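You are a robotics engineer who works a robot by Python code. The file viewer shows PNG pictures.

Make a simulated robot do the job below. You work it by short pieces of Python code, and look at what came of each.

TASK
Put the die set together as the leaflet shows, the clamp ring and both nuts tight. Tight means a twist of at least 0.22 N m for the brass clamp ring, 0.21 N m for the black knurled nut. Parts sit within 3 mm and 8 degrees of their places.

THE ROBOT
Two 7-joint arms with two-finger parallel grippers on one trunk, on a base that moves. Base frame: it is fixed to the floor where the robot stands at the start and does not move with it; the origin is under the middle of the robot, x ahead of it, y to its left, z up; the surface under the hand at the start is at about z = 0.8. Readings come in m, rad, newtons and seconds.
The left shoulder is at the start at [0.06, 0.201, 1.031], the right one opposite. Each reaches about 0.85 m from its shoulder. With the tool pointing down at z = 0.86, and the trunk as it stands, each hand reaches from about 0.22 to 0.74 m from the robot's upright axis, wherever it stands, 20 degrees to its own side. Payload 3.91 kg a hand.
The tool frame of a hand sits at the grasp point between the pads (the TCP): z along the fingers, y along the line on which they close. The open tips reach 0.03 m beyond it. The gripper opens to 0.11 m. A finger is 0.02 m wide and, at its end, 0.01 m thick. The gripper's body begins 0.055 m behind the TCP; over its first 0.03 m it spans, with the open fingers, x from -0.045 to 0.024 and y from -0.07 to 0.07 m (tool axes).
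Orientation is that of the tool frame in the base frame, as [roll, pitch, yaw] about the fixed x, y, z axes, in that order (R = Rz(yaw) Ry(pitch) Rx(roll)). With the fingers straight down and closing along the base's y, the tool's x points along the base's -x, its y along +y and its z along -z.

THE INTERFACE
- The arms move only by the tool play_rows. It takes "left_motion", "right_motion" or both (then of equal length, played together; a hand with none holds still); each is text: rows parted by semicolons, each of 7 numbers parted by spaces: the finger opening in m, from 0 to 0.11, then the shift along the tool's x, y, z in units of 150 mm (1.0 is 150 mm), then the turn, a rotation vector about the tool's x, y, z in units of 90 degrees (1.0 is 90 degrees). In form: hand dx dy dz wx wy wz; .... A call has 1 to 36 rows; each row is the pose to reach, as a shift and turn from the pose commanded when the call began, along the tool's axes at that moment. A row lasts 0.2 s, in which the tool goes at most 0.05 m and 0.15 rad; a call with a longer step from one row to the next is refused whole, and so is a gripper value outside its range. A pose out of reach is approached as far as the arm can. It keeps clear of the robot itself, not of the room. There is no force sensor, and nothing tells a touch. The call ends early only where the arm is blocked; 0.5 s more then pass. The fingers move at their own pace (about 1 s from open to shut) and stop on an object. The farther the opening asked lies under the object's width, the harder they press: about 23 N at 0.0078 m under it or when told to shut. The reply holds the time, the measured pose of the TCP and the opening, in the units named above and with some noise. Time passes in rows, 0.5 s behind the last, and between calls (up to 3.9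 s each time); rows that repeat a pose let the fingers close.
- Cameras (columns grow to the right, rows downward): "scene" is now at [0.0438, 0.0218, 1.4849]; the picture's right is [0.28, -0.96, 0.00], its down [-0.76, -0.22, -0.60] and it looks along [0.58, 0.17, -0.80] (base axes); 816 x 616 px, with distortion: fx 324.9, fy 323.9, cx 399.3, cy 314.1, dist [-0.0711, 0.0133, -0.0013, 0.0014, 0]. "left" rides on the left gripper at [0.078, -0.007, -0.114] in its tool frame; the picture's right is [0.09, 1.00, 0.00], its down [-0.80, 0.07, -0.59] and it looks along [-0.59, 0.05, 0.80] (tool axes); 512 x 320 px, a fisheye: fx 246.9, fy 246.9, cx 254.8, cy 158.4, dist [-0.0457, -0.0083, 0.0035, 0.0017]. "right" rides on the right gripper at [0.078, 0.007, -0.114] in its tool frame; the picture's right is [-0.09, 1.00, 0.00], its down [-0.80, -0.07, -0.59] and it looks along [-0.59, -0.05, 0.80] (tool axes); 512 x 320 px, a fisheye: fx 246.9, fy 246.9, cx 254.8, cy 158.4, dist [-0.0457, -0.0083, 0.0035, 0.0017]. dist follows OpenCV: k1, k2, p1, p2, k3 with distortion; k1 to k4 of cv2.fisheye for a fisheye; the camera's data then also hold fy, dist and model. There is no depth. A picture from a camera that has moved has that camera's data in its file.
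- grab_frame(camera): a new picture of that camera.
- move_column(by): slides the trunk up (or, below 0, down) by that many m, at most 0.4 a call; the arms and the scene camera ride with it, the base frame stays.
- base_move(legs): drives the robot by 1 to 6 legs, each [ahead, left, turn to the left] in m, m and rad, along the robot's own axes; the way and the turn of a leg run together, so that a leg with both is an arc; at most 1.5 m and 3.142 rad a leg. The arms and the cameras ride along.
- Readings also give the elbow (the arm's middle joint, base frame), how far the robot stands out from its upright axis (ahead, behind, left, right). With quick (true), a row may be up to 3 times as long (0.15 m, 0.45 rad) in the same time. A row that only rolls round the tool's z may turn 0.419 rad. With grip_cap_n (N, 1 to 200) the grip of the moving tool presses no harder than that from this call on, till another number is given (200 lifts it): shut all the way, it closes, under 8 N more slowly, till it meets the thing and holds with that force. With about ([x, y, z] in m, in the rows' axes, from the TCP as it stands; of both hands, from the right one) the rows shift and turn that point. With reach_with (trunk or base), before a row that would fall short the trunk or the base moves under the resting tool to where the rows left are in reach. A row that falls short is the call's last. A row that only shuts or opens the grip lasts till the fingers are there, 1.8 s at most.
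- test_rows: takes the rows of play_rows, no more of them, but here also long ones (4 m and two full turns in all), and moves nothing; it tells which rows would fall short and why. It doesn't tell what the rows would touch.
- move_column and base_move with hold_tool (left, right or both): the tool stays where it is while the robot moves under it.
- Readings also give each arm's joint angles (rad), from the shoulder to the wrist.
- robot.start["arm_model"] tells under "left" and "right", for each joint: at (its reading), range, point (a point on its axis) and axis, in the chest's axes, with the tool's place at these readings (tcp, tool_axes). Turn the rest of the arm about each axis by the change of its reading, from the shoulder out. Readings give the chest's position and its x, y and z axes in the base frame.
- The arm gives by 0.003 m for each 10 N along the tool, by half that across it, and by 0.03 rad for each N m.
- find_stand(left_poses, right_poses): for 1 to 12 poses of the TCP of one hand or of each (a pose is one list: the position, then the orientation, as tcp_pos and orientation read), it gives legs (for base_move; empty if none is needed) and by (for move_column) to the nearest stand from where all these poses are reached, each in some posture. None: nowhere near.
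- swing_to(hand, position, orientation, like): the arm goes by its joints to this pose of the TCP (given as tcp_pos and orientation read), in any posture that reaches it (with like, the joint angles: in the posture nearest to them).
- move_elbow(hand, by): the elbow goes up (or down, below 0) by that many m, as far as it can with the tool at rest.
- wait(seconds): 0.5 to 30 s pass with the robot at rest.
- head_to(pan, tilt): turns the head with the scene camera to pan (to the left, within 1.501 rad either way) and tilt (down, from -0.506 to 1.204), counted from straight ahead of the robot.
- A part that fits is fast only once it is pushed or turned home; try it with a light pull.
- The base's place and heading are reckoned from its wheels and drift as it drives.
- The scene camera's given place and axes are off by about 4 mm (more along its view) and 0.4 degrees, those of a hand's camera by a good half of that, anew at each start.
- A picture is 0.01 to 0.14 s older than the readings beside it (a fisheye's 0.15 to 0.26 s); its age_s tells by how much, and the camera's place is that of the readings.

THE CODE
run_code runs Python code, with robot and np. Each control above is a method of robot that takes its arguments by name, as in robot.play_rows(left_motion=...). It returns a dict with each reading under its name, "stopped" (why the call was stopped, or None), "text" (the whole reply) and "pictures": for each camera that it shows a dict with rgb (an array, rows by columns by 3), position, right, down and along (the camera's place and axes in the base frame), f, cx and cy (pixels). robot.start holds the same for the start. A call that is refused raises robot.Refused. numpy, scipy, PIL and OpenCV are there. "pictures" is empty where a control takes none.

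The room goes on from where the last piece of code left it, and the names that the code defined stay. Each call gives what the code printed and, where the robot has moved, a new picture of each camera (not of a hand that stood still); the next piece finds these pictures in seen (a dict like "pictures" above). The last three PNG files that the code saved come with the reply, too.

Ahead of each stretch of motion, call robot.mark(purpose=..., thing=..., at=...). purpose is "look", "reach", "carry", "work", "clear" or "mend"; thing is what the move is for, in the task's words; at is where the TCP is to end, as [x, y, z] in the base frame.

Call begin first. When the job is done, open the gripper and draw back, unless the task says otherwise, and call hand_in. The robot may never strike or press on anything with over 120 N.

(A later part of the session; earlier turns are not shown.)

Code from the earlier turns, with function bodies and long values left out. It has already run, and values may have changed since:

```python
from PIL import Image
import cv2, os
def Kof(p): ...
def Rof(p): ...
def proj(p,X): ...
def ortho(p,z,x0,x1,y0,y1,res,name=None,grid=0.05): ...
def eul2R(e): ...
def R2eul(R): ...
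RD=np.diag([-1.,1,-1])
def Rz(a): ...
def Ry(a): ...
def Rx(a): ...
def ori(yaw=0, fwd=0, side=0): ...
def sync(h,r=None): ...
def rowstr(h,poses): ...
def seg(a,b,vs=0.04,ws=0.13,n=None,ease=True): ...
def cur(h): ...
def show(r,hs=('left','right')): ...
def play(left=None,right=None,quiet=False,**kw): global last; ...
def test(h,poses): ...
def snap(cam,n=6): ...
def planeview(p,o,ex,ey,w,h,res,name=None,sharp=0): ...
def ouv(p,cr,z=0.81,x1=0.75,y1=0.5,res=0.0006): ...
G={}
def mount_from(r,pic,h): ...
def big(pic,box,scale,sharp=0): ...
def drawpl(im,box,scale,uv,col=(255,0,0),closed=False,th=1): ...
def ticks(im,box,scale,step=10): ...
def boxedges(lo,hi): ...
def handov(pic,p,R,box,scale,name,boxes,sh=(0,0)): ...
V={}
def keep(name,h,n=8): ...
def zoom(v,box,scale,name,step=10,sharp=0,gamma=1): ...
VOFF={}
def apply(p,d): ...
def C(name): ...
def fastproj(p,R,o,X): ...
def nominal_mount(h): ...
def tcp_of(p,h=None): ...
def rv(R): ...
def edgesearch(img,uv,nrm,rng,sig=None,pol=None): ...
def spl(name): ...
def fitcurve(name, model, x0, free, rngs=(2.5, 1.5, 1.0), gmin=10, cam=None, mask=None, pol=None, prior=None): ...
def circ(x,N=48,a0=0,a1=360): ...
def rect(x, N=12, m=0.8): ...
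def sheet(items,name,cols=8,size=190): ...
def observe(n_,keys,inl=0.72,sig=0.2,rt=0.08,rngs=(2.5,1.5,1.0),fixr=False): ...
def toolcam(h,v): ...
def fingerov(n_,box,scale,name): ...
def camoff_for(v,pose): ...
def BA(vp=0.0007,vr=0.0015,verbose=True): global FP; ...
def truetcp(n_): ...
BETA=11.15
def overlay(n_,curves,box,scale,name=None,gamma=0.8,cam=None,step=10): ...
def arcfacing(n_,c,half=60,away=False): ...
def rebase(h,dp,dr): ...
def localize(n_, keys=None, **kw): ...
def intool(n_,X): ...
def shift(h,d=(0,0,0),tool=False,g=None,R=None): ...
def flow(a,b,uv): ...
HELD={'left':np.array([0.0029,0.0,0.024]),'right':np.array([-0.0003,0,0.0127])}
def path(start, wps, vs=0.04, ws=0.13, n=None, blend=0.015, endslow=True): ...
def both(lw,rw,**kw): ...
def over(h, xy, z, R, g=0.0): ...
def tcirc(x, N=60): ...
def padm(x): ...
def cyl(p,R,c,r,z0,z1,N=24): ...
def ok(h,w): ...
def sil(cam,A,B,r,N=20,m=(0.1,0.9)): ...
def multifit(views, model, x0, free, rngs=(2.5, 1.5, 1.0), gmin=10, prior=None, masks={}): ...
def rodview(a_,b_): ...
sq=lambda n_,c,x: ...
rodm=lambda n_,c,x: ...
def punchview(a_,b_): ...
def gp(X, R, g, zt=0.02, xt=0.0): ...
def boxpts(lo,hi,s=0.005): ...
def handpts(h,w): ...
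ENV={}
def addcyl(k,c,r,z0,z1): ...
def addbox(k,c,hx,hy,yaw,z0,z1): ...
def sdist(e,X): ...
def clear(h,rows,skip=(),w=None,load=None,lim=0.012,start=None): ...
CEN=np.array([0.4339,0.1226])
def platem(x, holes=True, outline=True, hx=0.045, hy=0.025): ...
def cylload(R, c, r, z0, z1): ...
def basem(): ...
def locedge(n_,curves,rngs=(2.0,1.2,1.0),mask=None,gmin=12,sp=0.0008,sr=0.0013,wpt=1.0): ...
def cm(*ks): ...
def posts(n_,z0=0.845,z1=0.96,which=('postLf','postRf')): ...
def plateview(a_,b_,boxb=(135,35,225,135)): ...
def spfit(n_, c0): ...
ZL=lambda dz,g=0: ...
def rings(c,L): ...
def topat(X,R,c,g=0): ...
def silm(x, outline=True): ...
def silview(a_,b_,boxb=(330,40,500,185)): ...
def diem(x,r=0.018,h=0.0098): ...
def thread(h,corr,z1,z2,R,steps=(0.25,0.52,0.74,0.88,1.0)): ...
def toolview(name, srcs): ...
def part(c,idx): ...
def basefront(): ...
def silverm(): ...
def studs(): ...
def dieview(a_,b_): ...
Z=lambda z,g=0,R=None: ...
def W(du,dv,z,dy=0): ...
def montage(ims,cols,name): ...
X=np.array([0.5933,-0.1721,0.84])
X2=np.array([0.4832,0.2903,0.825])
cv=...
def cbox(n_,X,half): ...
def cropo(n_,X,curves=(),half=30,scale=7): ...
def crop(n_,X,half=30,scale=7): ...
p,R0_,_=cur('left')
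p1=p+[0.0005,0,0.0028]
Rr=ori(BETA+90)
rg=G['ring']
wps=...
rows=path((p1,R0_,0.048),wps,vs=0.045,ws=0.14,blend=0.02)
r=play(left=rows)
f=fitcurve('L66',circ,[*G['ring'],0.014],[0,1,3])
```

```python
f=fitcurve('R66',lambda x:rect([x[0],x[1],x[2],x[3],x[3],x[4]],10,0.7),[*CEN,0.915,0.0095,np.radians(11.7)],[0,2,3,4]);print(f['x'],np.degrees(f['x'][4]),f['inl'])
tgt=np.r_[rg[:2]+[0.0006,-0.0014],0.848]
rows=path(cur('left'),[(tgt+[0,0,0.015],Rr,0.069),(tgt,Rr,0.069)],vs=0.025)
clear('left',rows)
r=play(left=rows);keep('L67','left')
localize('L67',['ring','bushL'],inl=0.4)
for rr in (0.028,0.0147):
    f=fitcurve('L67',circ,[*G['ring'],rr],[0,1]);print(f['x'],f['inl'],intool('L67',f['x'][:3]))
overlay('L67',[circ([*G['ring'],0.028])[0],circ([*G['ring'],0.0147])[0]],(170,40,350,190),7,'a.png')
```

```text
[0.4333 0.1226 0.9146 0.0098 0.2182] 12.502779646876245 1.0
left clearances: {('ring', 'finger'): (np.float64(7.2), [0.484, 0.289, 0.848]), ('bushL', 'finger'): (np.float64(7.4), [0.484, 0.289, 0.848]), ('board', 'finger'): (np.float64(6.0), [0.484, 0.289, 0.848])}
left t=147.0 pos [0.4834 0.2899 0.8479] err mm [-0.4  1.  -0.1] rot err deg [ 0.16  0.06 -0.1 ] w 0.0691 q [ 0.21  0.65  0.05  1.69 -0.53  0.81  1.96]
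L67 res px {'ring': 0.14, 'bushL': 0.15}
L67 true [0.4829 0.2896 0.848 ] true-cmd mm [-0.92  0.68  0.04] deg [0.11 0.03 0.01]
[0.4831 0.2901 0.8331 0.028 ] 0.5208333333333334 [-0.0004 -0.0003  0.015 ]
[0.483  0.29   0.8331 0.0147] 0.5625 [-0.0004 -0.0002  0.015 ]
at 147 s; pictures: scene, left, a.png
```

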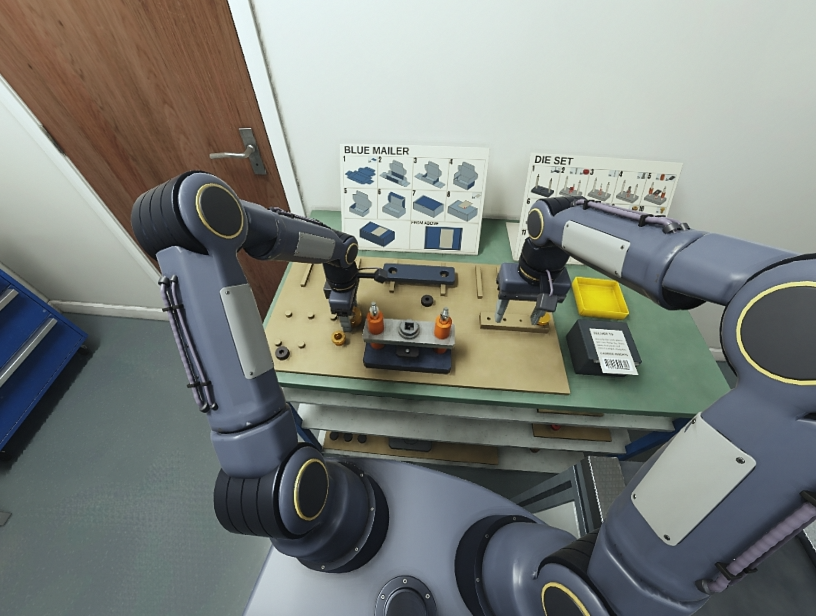

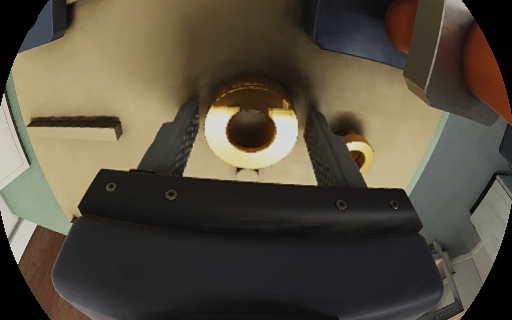

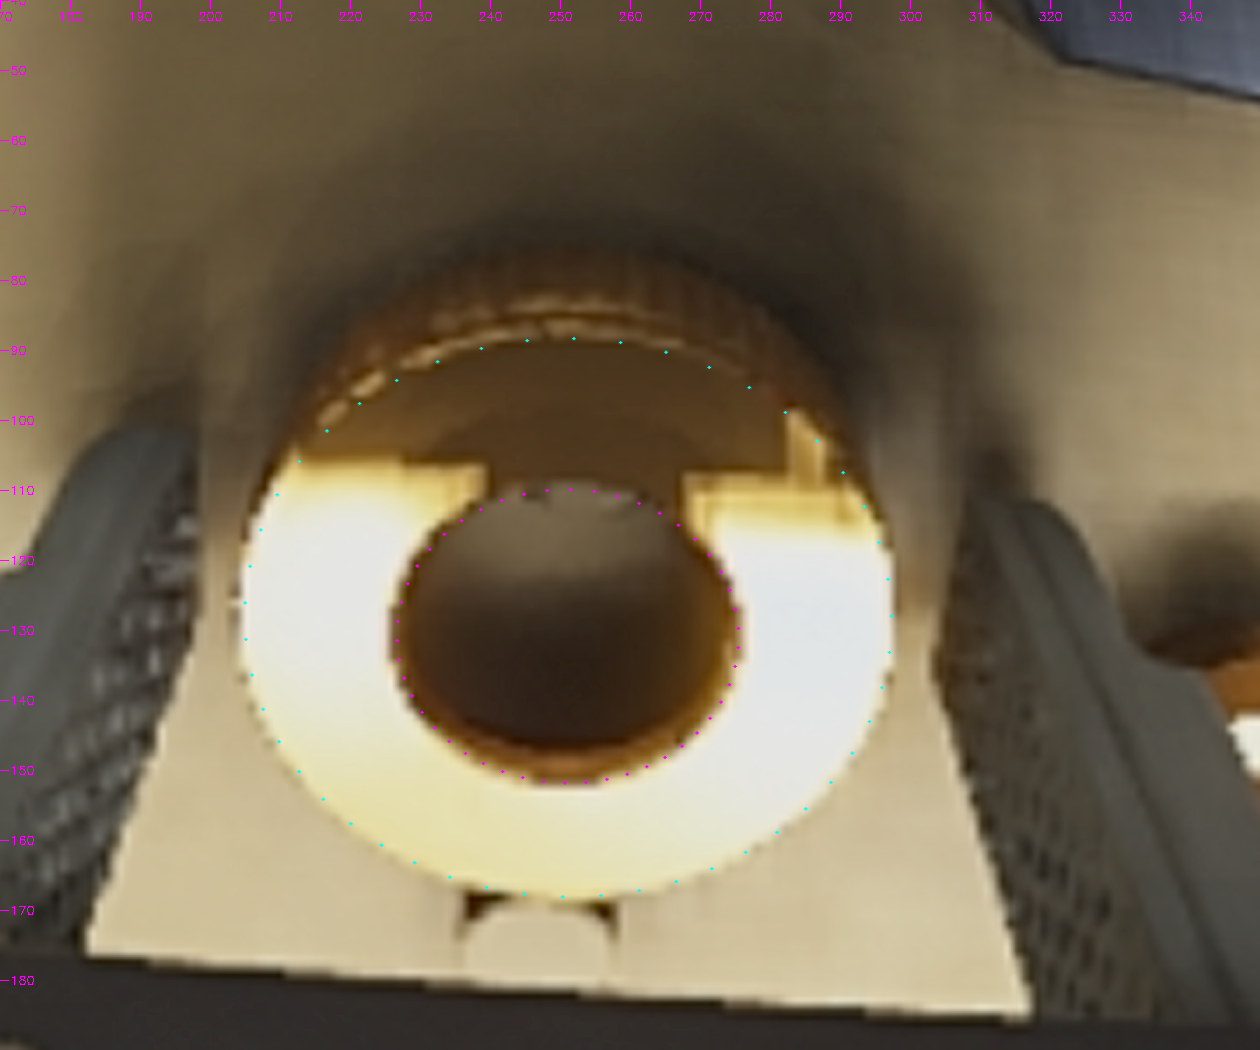

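```python
p,R_,_=cur('left')
r=play(left=[(p,R_,0)]); 
assert 0.052<r['left_gripper_width']<0.061, r['left_gripper_width']
for k in ('ring',): ENV.pop(k,None)
HELD['left']=np.array([-0.0004,0,0.037])
R115=ori(116)
hov=over('left',CEN,0.972,R115)
wps=[(np.r_[p[:2],0.90],R_,0),(np.array([0.492,0.27,0.975]),ori(105),0),(np.array([0.485,0.185,1.0]),ori(110),0),(np.r_[hov[0][:2]+[0.004,0.004],0.997],R115,0),hov]
rows=path(cur('left'),wps,vs=0.04,blend=0.015)
ld=cylload(RD,[0,0,0.037],0.029,0,0.022)
clear('left',rows,w=0.057,load=ld,skip=('board','peg3','bushL'));ok('left',wps)
robot.mark(purpose='carry',thing='brass clamp ring',at=[float(CEN[0]),float(CEN[1]),0.943])
r=play(left=rows);keep('L68','left');keep('R68','right')
```

```text
left t=148.2 pos [0.4837 0.2896 0.848 ] err mm [-0.1  0.7  0. ] rot err deg [-0.07  0.08 -0.05] w 0.0564 q [ 0.21  0.65  0.05  1.69 -0.52  0.82  1.96]
left clearances: {}
left t=150.6 pos [0.4347 0.1207 0.9714] err mm [ 0.6 -1.5 -0.6] rot err deg [0.29 0.18 0.  ] w 0.0564 q [-0.21  0.46  0.15  1.78 -0.46  1.08  2.63]
at 151 s; pictures: scene, left
```

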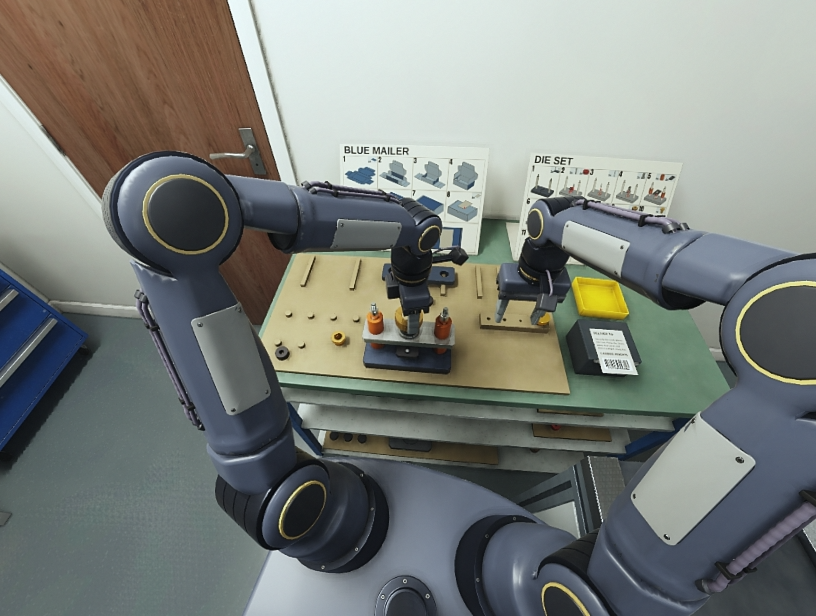

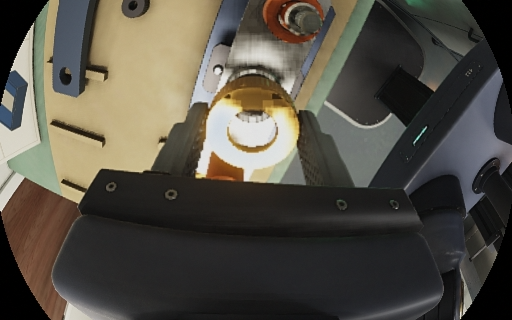

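```python
locedge('L68',[basem(),silverm(),circ([*CEN,0.9065,0.023],20,-130,-20),circ([*G['postRf'][:2],0.983,0.004],20)]+cm('nutR'))
locedge('R68',[basem(),silverm()]+studs())
p,Rt=truetcp('L68');c0=p+Rt@np.array([-0.0004,0,0.015])
for rr in (0.028,0.0147):
    f=fitcurve('L68',circ,[*c0,rr],[0,1]);print(f['x'],f['inl'],intool('L68',f['x'][:3]),(f['x'][:2]-CEN)*1e3)
cv=[circ([*c0,0.028])[0],circ([*c0,0.0147])[0],circ([c0[0],c0[1],c0[2]-0.022,0.029])[0],circ([*CEN,0.9065,0.023])[0],silverm()[0],circ([*CEN,0.9146,0.018])[0]]
overlay('L68',cv,(170,0,350,190),6,'a.png')
overlay('R68',cv,(405,55,505,160),11,'b.png',step=5)
```

```text
L68 edges 82/376 true [0.4339 0.1203 0.9732] true-cmd mm [-0.19 -1.95  1.19] deg [0.22 0.27 0.07]
R68 edges 172/344 true [ 0.4694 -0.0854  0.9986] true-cmd mm [-0.59 -0.36 -1.36] deg [-0.2   0.2   0.15]
[0.4336 0.1204 0.9582 0.028 ] 0.25 [-0.0002  0.0001  0.015 ] [-0.2525 -2.1505]
[0.433  0.1211 0.9582 0.0147] 0.5 [-0.0011  0.0004  0.015 ] [-0.903  -1.4525]
at 151 s; pictures: a.png, b.png
```

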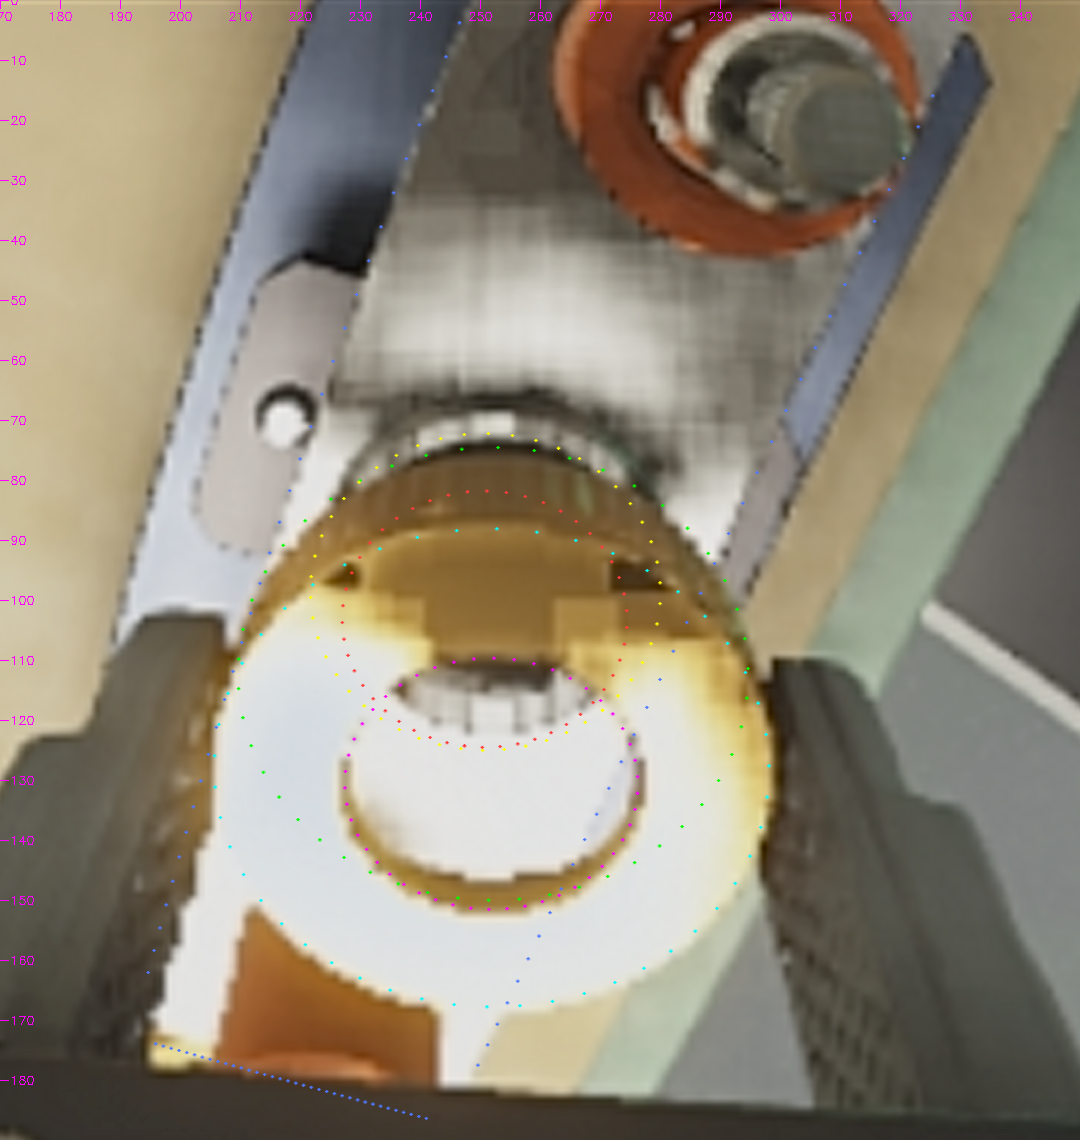

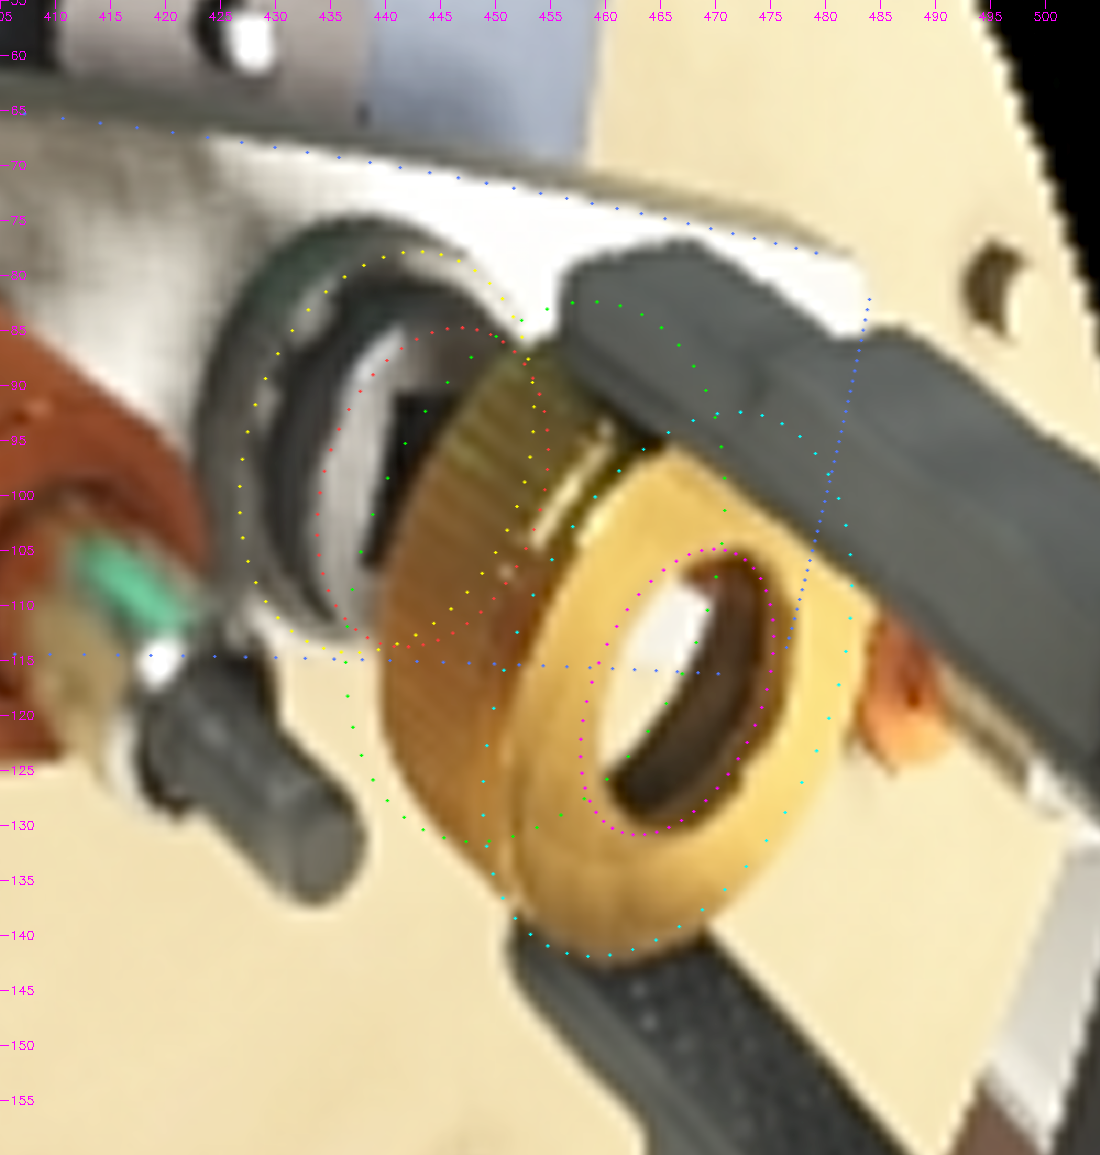

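```python
def nudge(n_,d):  # move the camera of a view by d (base frame)
    VOFF[n_]=VOFF[n_].copy();VOFF[n_][:3]+=Rof(V[n_]).T@np.array(d)
nudge('L68',[0,0.0022,0])
cvs=[basem(),silverm(),circ([*CEN,0.9065,0.023],24,-125,-15),circ([*G['postRf'][:2],0.983,0.0042],24),circ([*G['dowF'][:2],0.87,0.0035],12)]+cm('nutR')
locedge('L68',cvs,sp=0.0015)
p,Rt=truetcp('L68');c0=p+Rt@np.array([-0.0004,0,0.015])
rm=lambda n_,c,x:tuple(np.concatenate(a) for a in zip(circ([x[0],x[1],x[2],0.0283],40),circ([x[0],x[1],x[2],0.0146],30)))
x,i=multifit(['L68','R68'],rm,c0,[0,1,2]);print(x,i,(x[:2]-CEN)*1e3,intool('L68',x));c0=x
cv=[circ([*c0,0.0283])[0],circ([*c0,0.0146])[0],circ([c0[0],c0[1],c0[2]-0.022,0.0285])[0],circ([*CEN,0.9065,0.023])[0],silverm()[0],circ([*CEN,0.9146,0.018])[0],circ([*G['postRf'][:2],0.983,0.0042],24)[0],circ([*G['nutR'],0.015])[0]]
overlay('L68',cv,(110,0,350,180),6,'a.png')
overlay('R68',cv,(405,55,505,160),9,'b.png',step=5)
```

```text
L68 edges 132/396 true [0.4336 0.1226 0.9739] true-cmd mm [-0.5   0.34  1.9 ] deg [0.22 0.28 0.03]
[0.4329 0.1235 0.9589] {'L68': 0.53, 'R68': 0.63} [-1.0313  0.9068] [-0.0011  0.0002  0.015 ]
at 151 s; pictures: a.png, b.png
```

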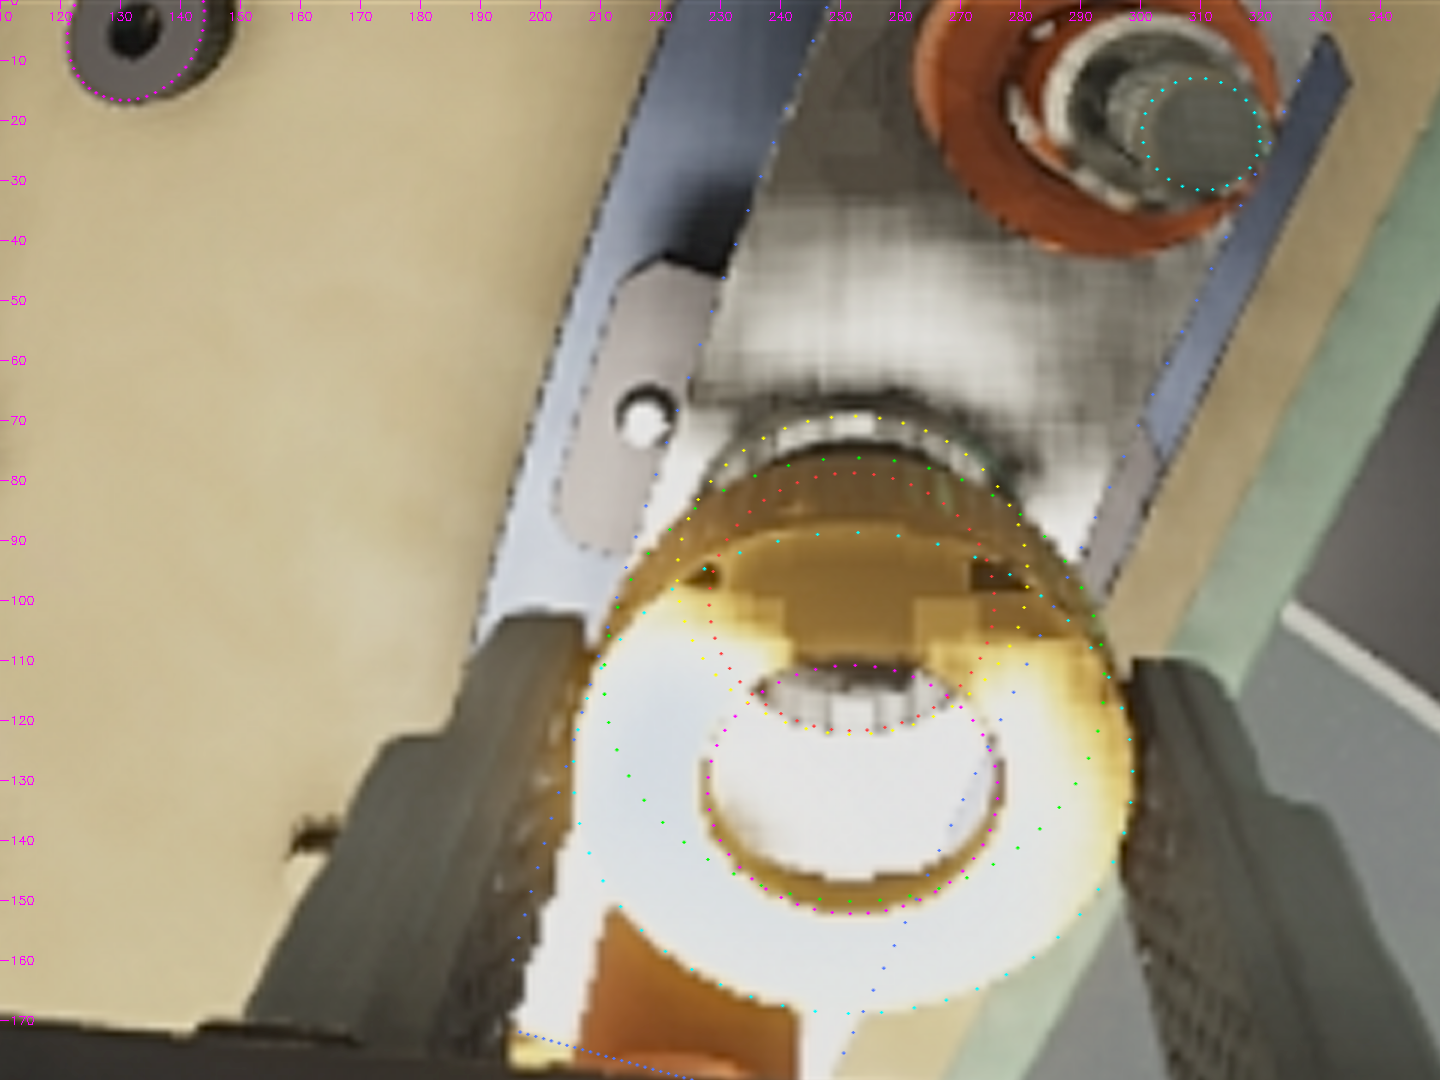

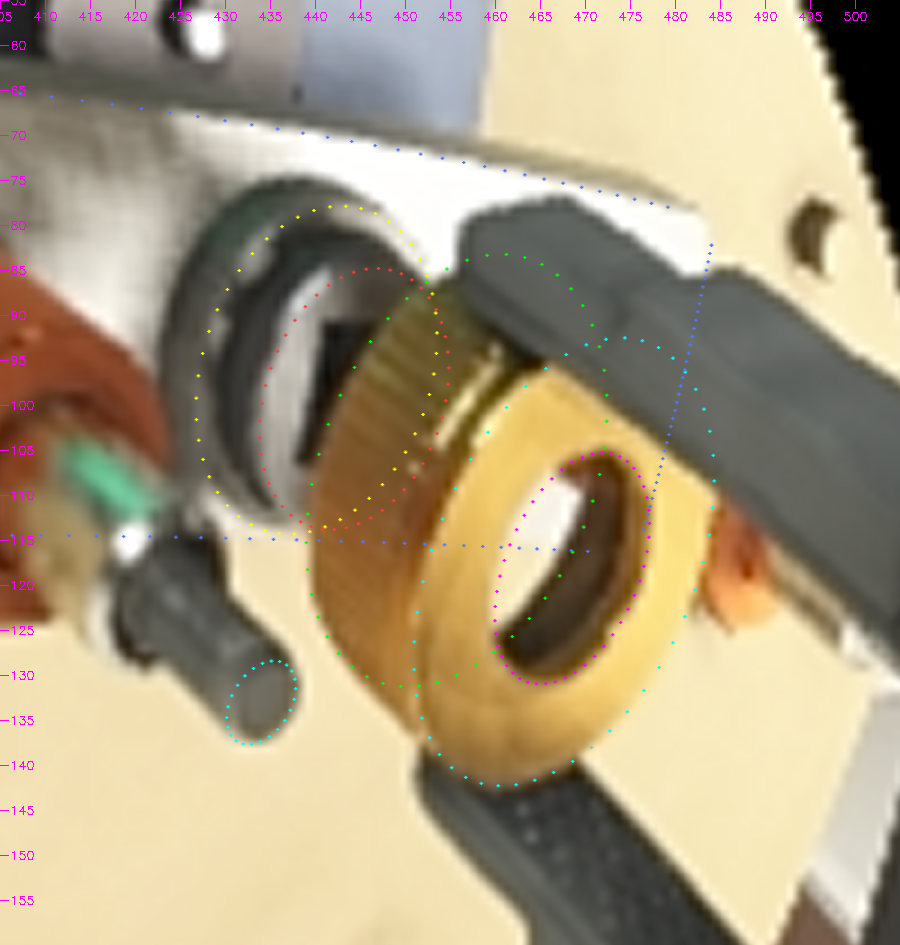

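```python
p,R_,_=cur('left');q=p[:2]+[0.0007,-0.0007]
r=play(left=[(np.r_[q,z],R_,0) for z in (0.965,0.955,0.948,0.944,0.9415,0.940)])
keep('L69','left');keep('R69','right')
def ringfit(k,show_=True,left=True):
    Ln,Rn='L%d'%k,'R%d'%k
    VOFF[Rn]=VOFF['R68'].copy()+np.r_[Rof(V[Rn]).T@(np.array(V['R68']['position'])-V[Rn]['position']),cv2.Rodrigues(Rof(V[Rn]).T@Rof(V['R68']))[0].ravel()]
    if left:
        cvs=[basem(),silverm(),circ([*G['postRf'][:2],0.983,0.0042],24),circ([*G['postLf'][:2],0.983,0.0042],24),circ([*G['dowF'][:2],0.87,0.0035],12),circ([*G['dowN'][:2],0.87,0.0035],12)]+cm('nutR')
        locedge(Ln,cvs,rngs=(3,2,1.2,1),sp=0.0015)
        p,Rt=truetcp(Ln);c0=p+Rt@np.array([-0.0008,0,0.015])
        x,i=multifit([Ln,Rn],rm,c0,[0,1,2]);print(x,i,(x[:2]-CEN)*1e3,intool(Ln,x));c0=x
    cv=[circ([*c0,0.0283])[0],circ([*c0,0.0146])[0],circ([c0[0],c0[1],c0[2]-0.022,0.0285])[0],circ([*CEN,0.8965,0.023])[0],silverm()[0],circ([*CEN,0.9146,0.018])[0],circ([*G['postRf'][:2],0.983,0.0042],24)[0],circ([*G['nutR'],0.015])[0]]
    if show_:
        overlay(Ln,cv,(140,0,380,180),5,'a.png');overlay(Rn,cv,(405,55,505,160),9,'b.png',step=5)
    return c0
ringfit(69)
```

```text
left t=152.1 pos [0.4352 0.1212 0.9417] err mm [ 0.4 -0.3  1.7] rot err deg [0.29 0.18 0.  ] w 0.0564 q [-0.2   0.51  0.13  1.82 -0.48  0.99  2.65]
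L69 edges 72/408 true [0.434  0.1218 0.9404] true-cmd mm [-0.79  0.22  0.44] deg [ 0.22  0.24 -0.03]
[0.4334 0.1227 0.9254] {'L69': 0.51, 'R69': 0.59} [-0.538   0.1188] [-0.0011  0.0001  0.015 ]
at 152 s; pictures: scene, left, a.png, b.png
```

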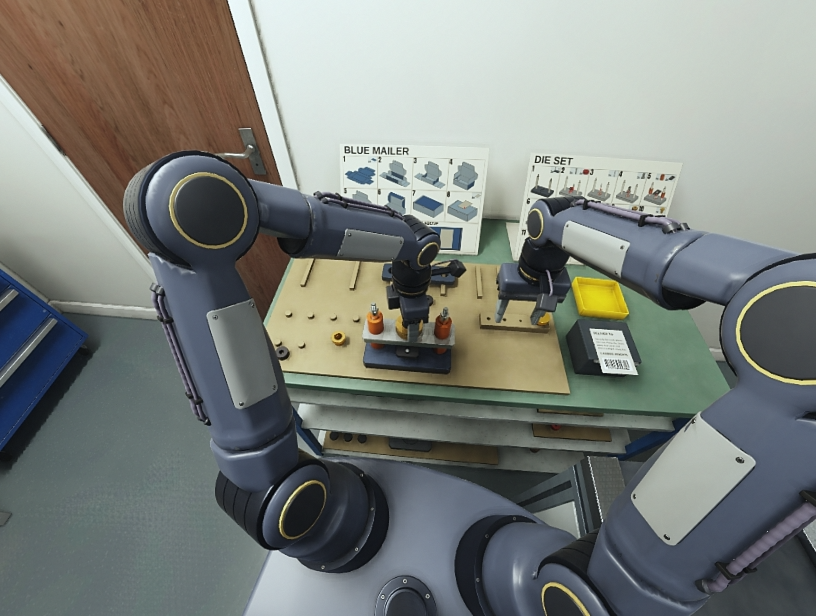

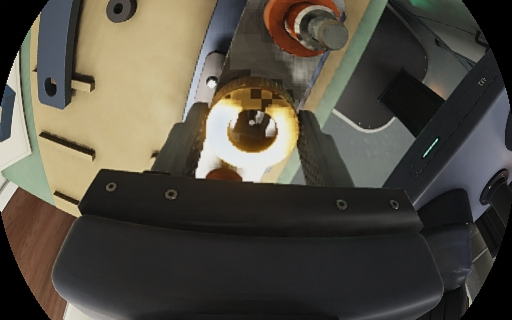

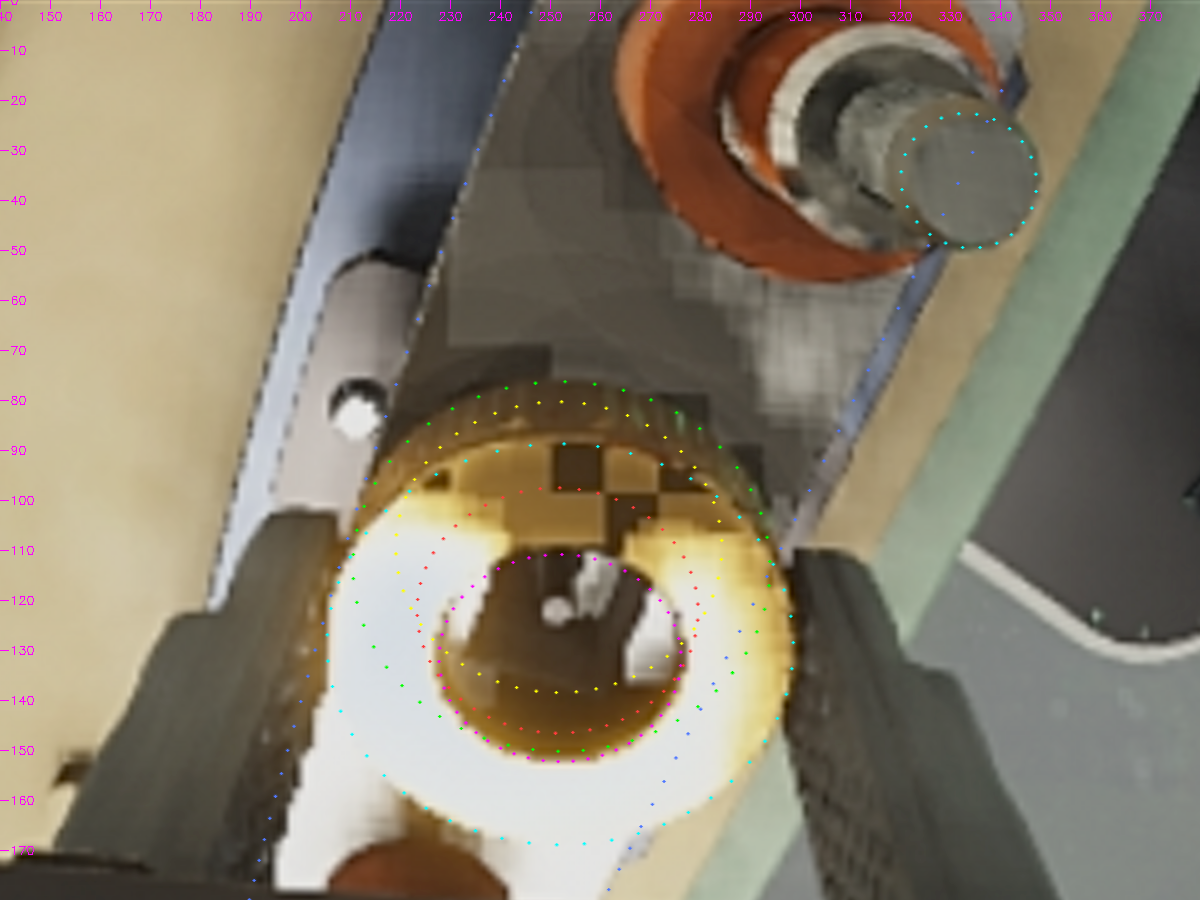

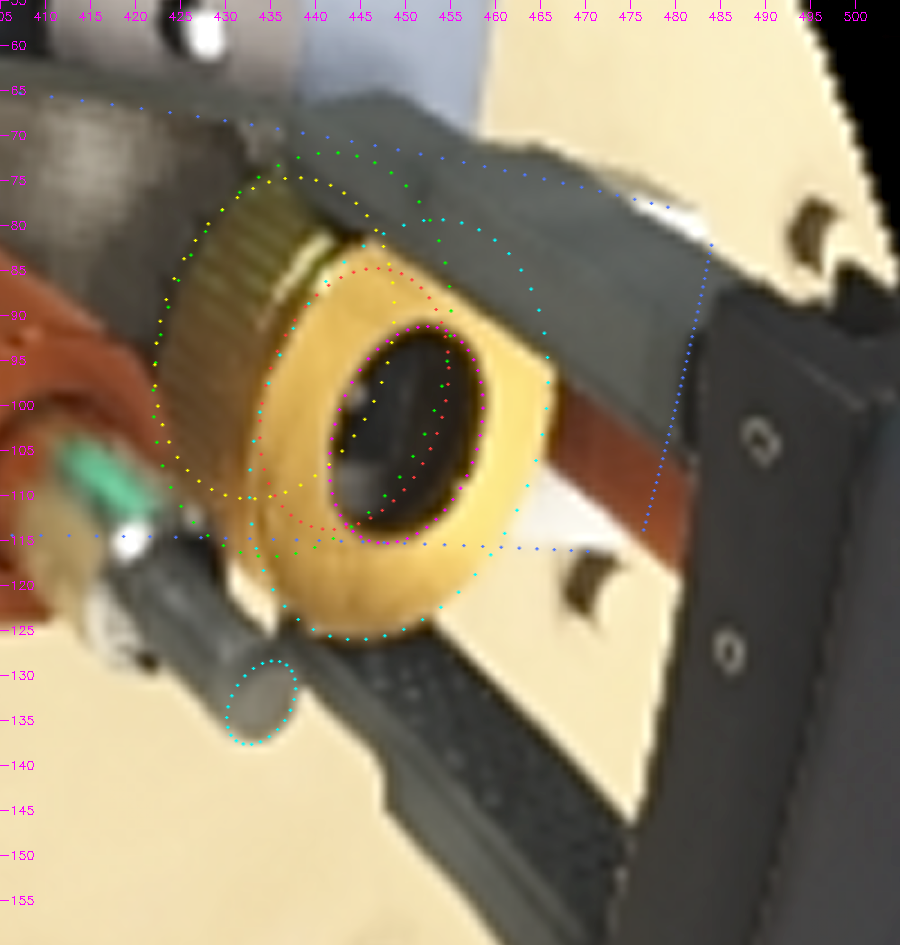

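```python
OFF=np.array([-0.0007,0,0]);p,R_,_=cur('left');AX=(p+R_@OFF)[:2]
def screw(y0,y1,z0,z1,g=0,step=0.40,ax=None,off=None,ease=True):
    ax=AX if ax is None else ax; off=OFF if off is None else off
    need=abs(np.radians(y1-y0))/step;n=int(np.ceil(need+(1 if ease and need>1.5 else 0)));w=np.ones(n)
    if ease and n>2: w[0]=w[-1]=0.5
    s=np.cumsum(w)/w.sum();o=[]
    for t in s:
        R=ori(y0+(y1-y0)*t);o.append((np.r_[ax-(R@off)[:2],z0+(z1-z0)*t],R,g))
    return o
rows=[(np.r_[p[:2],0.9378],R_,0)]+screw(116,-4,0.9378,0.937,step=0.36)
clear('left',rows+screw(-4,-200,0.937,0.932),w=0.057,skip=('boss','die','rod','lpunch'))
robot.mark(purpose='work',thing='brass clamp ring',at=[float(CEN[0]),float(CEN[1]),0.934])
try:
    r=play(left=rows)
    keep('L70','left');keep('R70','right');ringfit(70)
except robot.Refused as e: print('refused',e)
```

```text
left clearances: {('silver', 'finger'): (np.float64(5.5), [0.435, 0.122, 0.932]), ('spR2', 'finger'): (np.float64(7.5), [0.434, 0.122, 0.937]), ('postRs', 'body'): (np.float64(6.2), [0.435, 0.122, 0.932]), ('spL2', 'finger'): (np.float64(8.6), [0.435, 0.122, 0.933]), ('postLs', 'body'): (np.float64(7.6), [0.435, 0.122, 0.932])}
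left t=154.1 pos [0.4323 0.1234 0.9398] err mm [-1.5  1.2  2.8] rot err deg [ 0.27  0.04 -0.27] w 0.0564 q [ 0.13  0.57  0.56  1.83 -0.71  1.09  0.73]
L70 edges 77/408 true [0.4327 0.1217 0.9384] true-cmd mm [-1.12 -0.49  1.45] deg [ 0.19  0.09 -0.29]
[0.4332 0.1217 0.9238] {'L70': 0.41, 'R70': 0.4} [-0.7458 -0.9343] [-0.0005 -0.0001  0.0147]
at 154 s; pictures: scene, left, a.png, b.png
```

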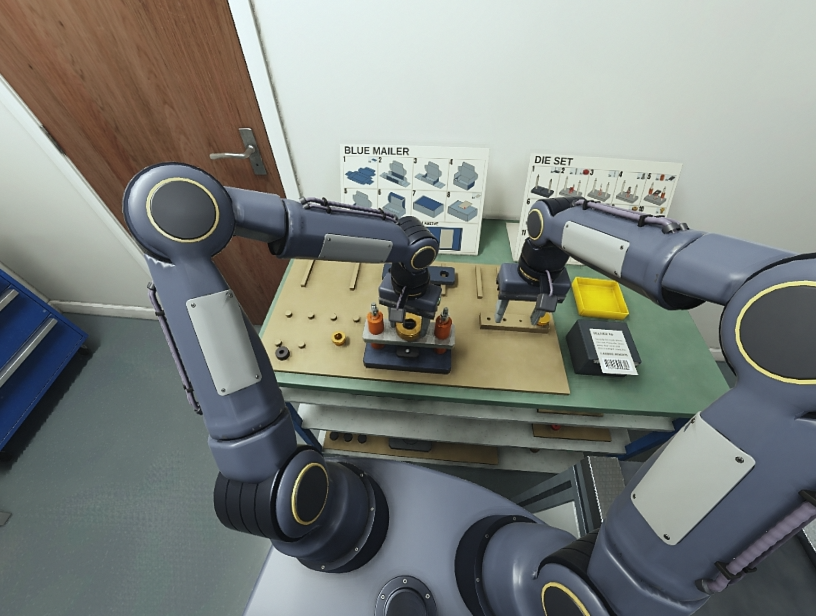

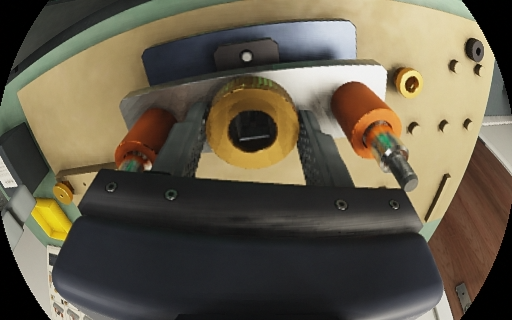

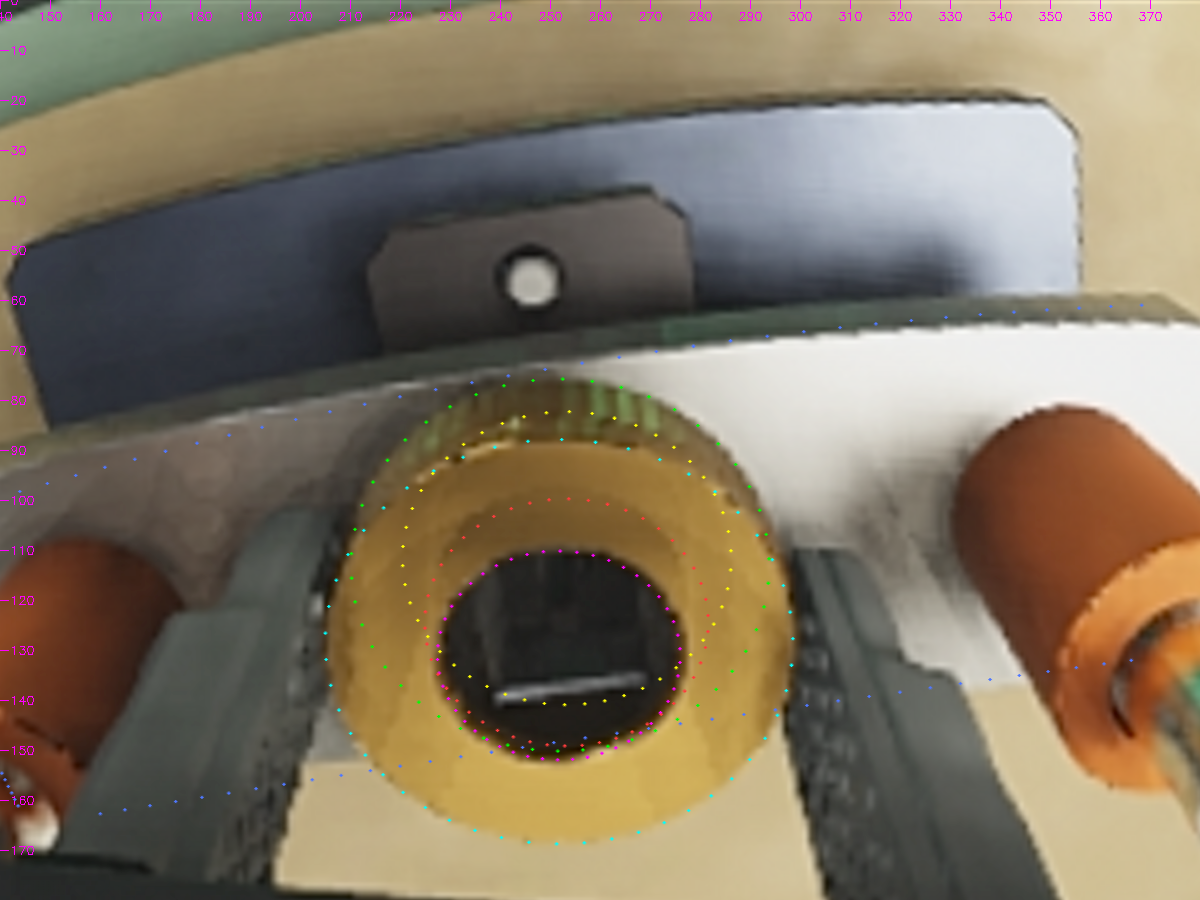

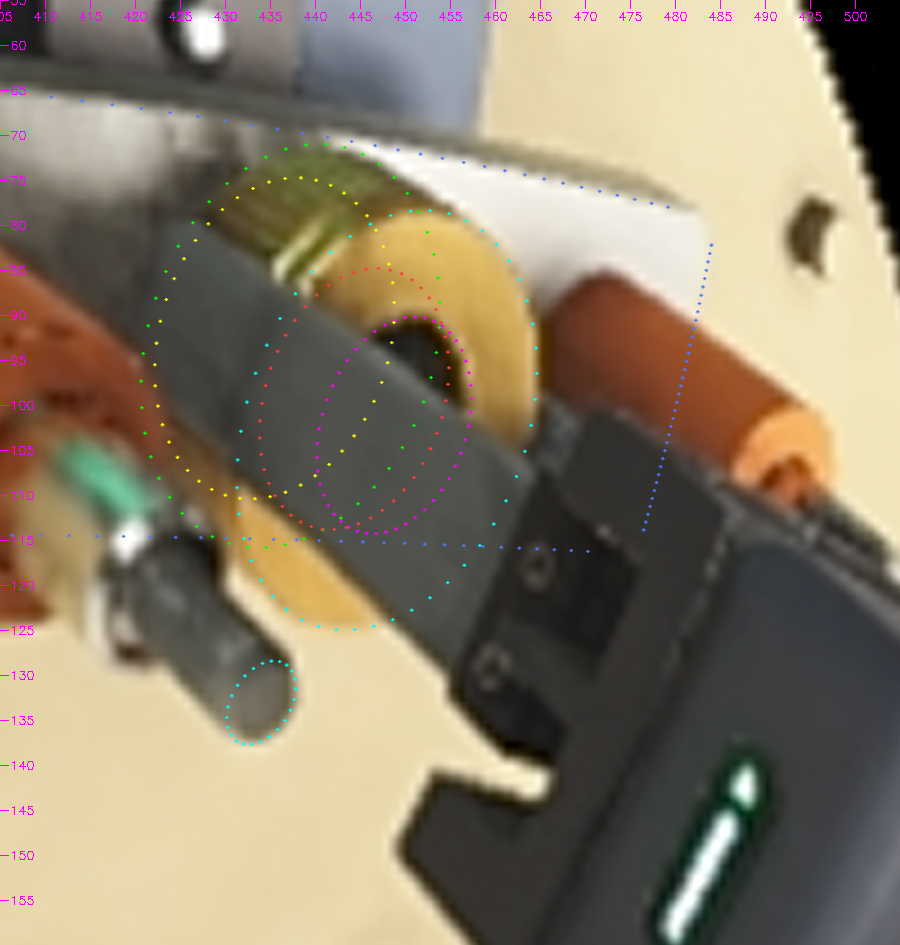

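```python
def ringz(Rn,z0,xy=(0.4334,0.1227)):
    if Rn not in VOFF: VOFF[Rn]=VOFF['R68'].copy()+np.r_[Rof(V[Rn]).T@(np.array(V['R68']['position'])-V[Rn]['position']),cv2.Rodrigues(Rof(V[Rn]).T@Rof(V['R68']))[0].ravel()]
    f=fitcurve(Rn,lambda x:rm(0,0,x),[*xy,z0],[2],rngs=(1.5,1,0.8));return round(f['x'][2],5),round(f['inl'],2)
print(ringz('R69',0.9254),ringz('R70',0.9235))
VOFF.pop('L70');localize('L70',['bushL','nutL'],inl=0.4)
locedge('L70',[basem(),silverm(),circ([*G['postLf'][:2],0.983,0.0042],24),circ([*G['dowN'][:2],0.87,0.0035],12)]+cm('bushL','nutL'),sp=0.0015,sr=0.003)
overlay('L70',[basem()[0],silverm()[0],circ([*G['postLf'][:2],0.983,0.0042],24)[0],circ([*G['dowN'][:2],0.87,0.0035],12)[0]]+[c[0] for c in cm('bushL','nutL')],(100,0,500,200),3.8,'a.png')
Image.fromarray(np.vstack([big(V[k],(205,68,300,110),14,1) for k in ('L69','L70')])).save('b.png')
```

```text
(np.float64(0.92543), 0.6) (np.float64(0.92285), 0.4)
no features
L70 true [0.4322 0.1231 0.9399] true-cmd mm [-1.6   0.83  2.87] deg [ 0.23  0.08 -0.3 ]
L70 edges 77/404 true [0.4322 0.1231 0.9402] true-cmd mm [-1.61  0.91  3.2 ] deg [ 0.18  0.02 -0.29]
at 154 s; pictures: a.png, b.png
```

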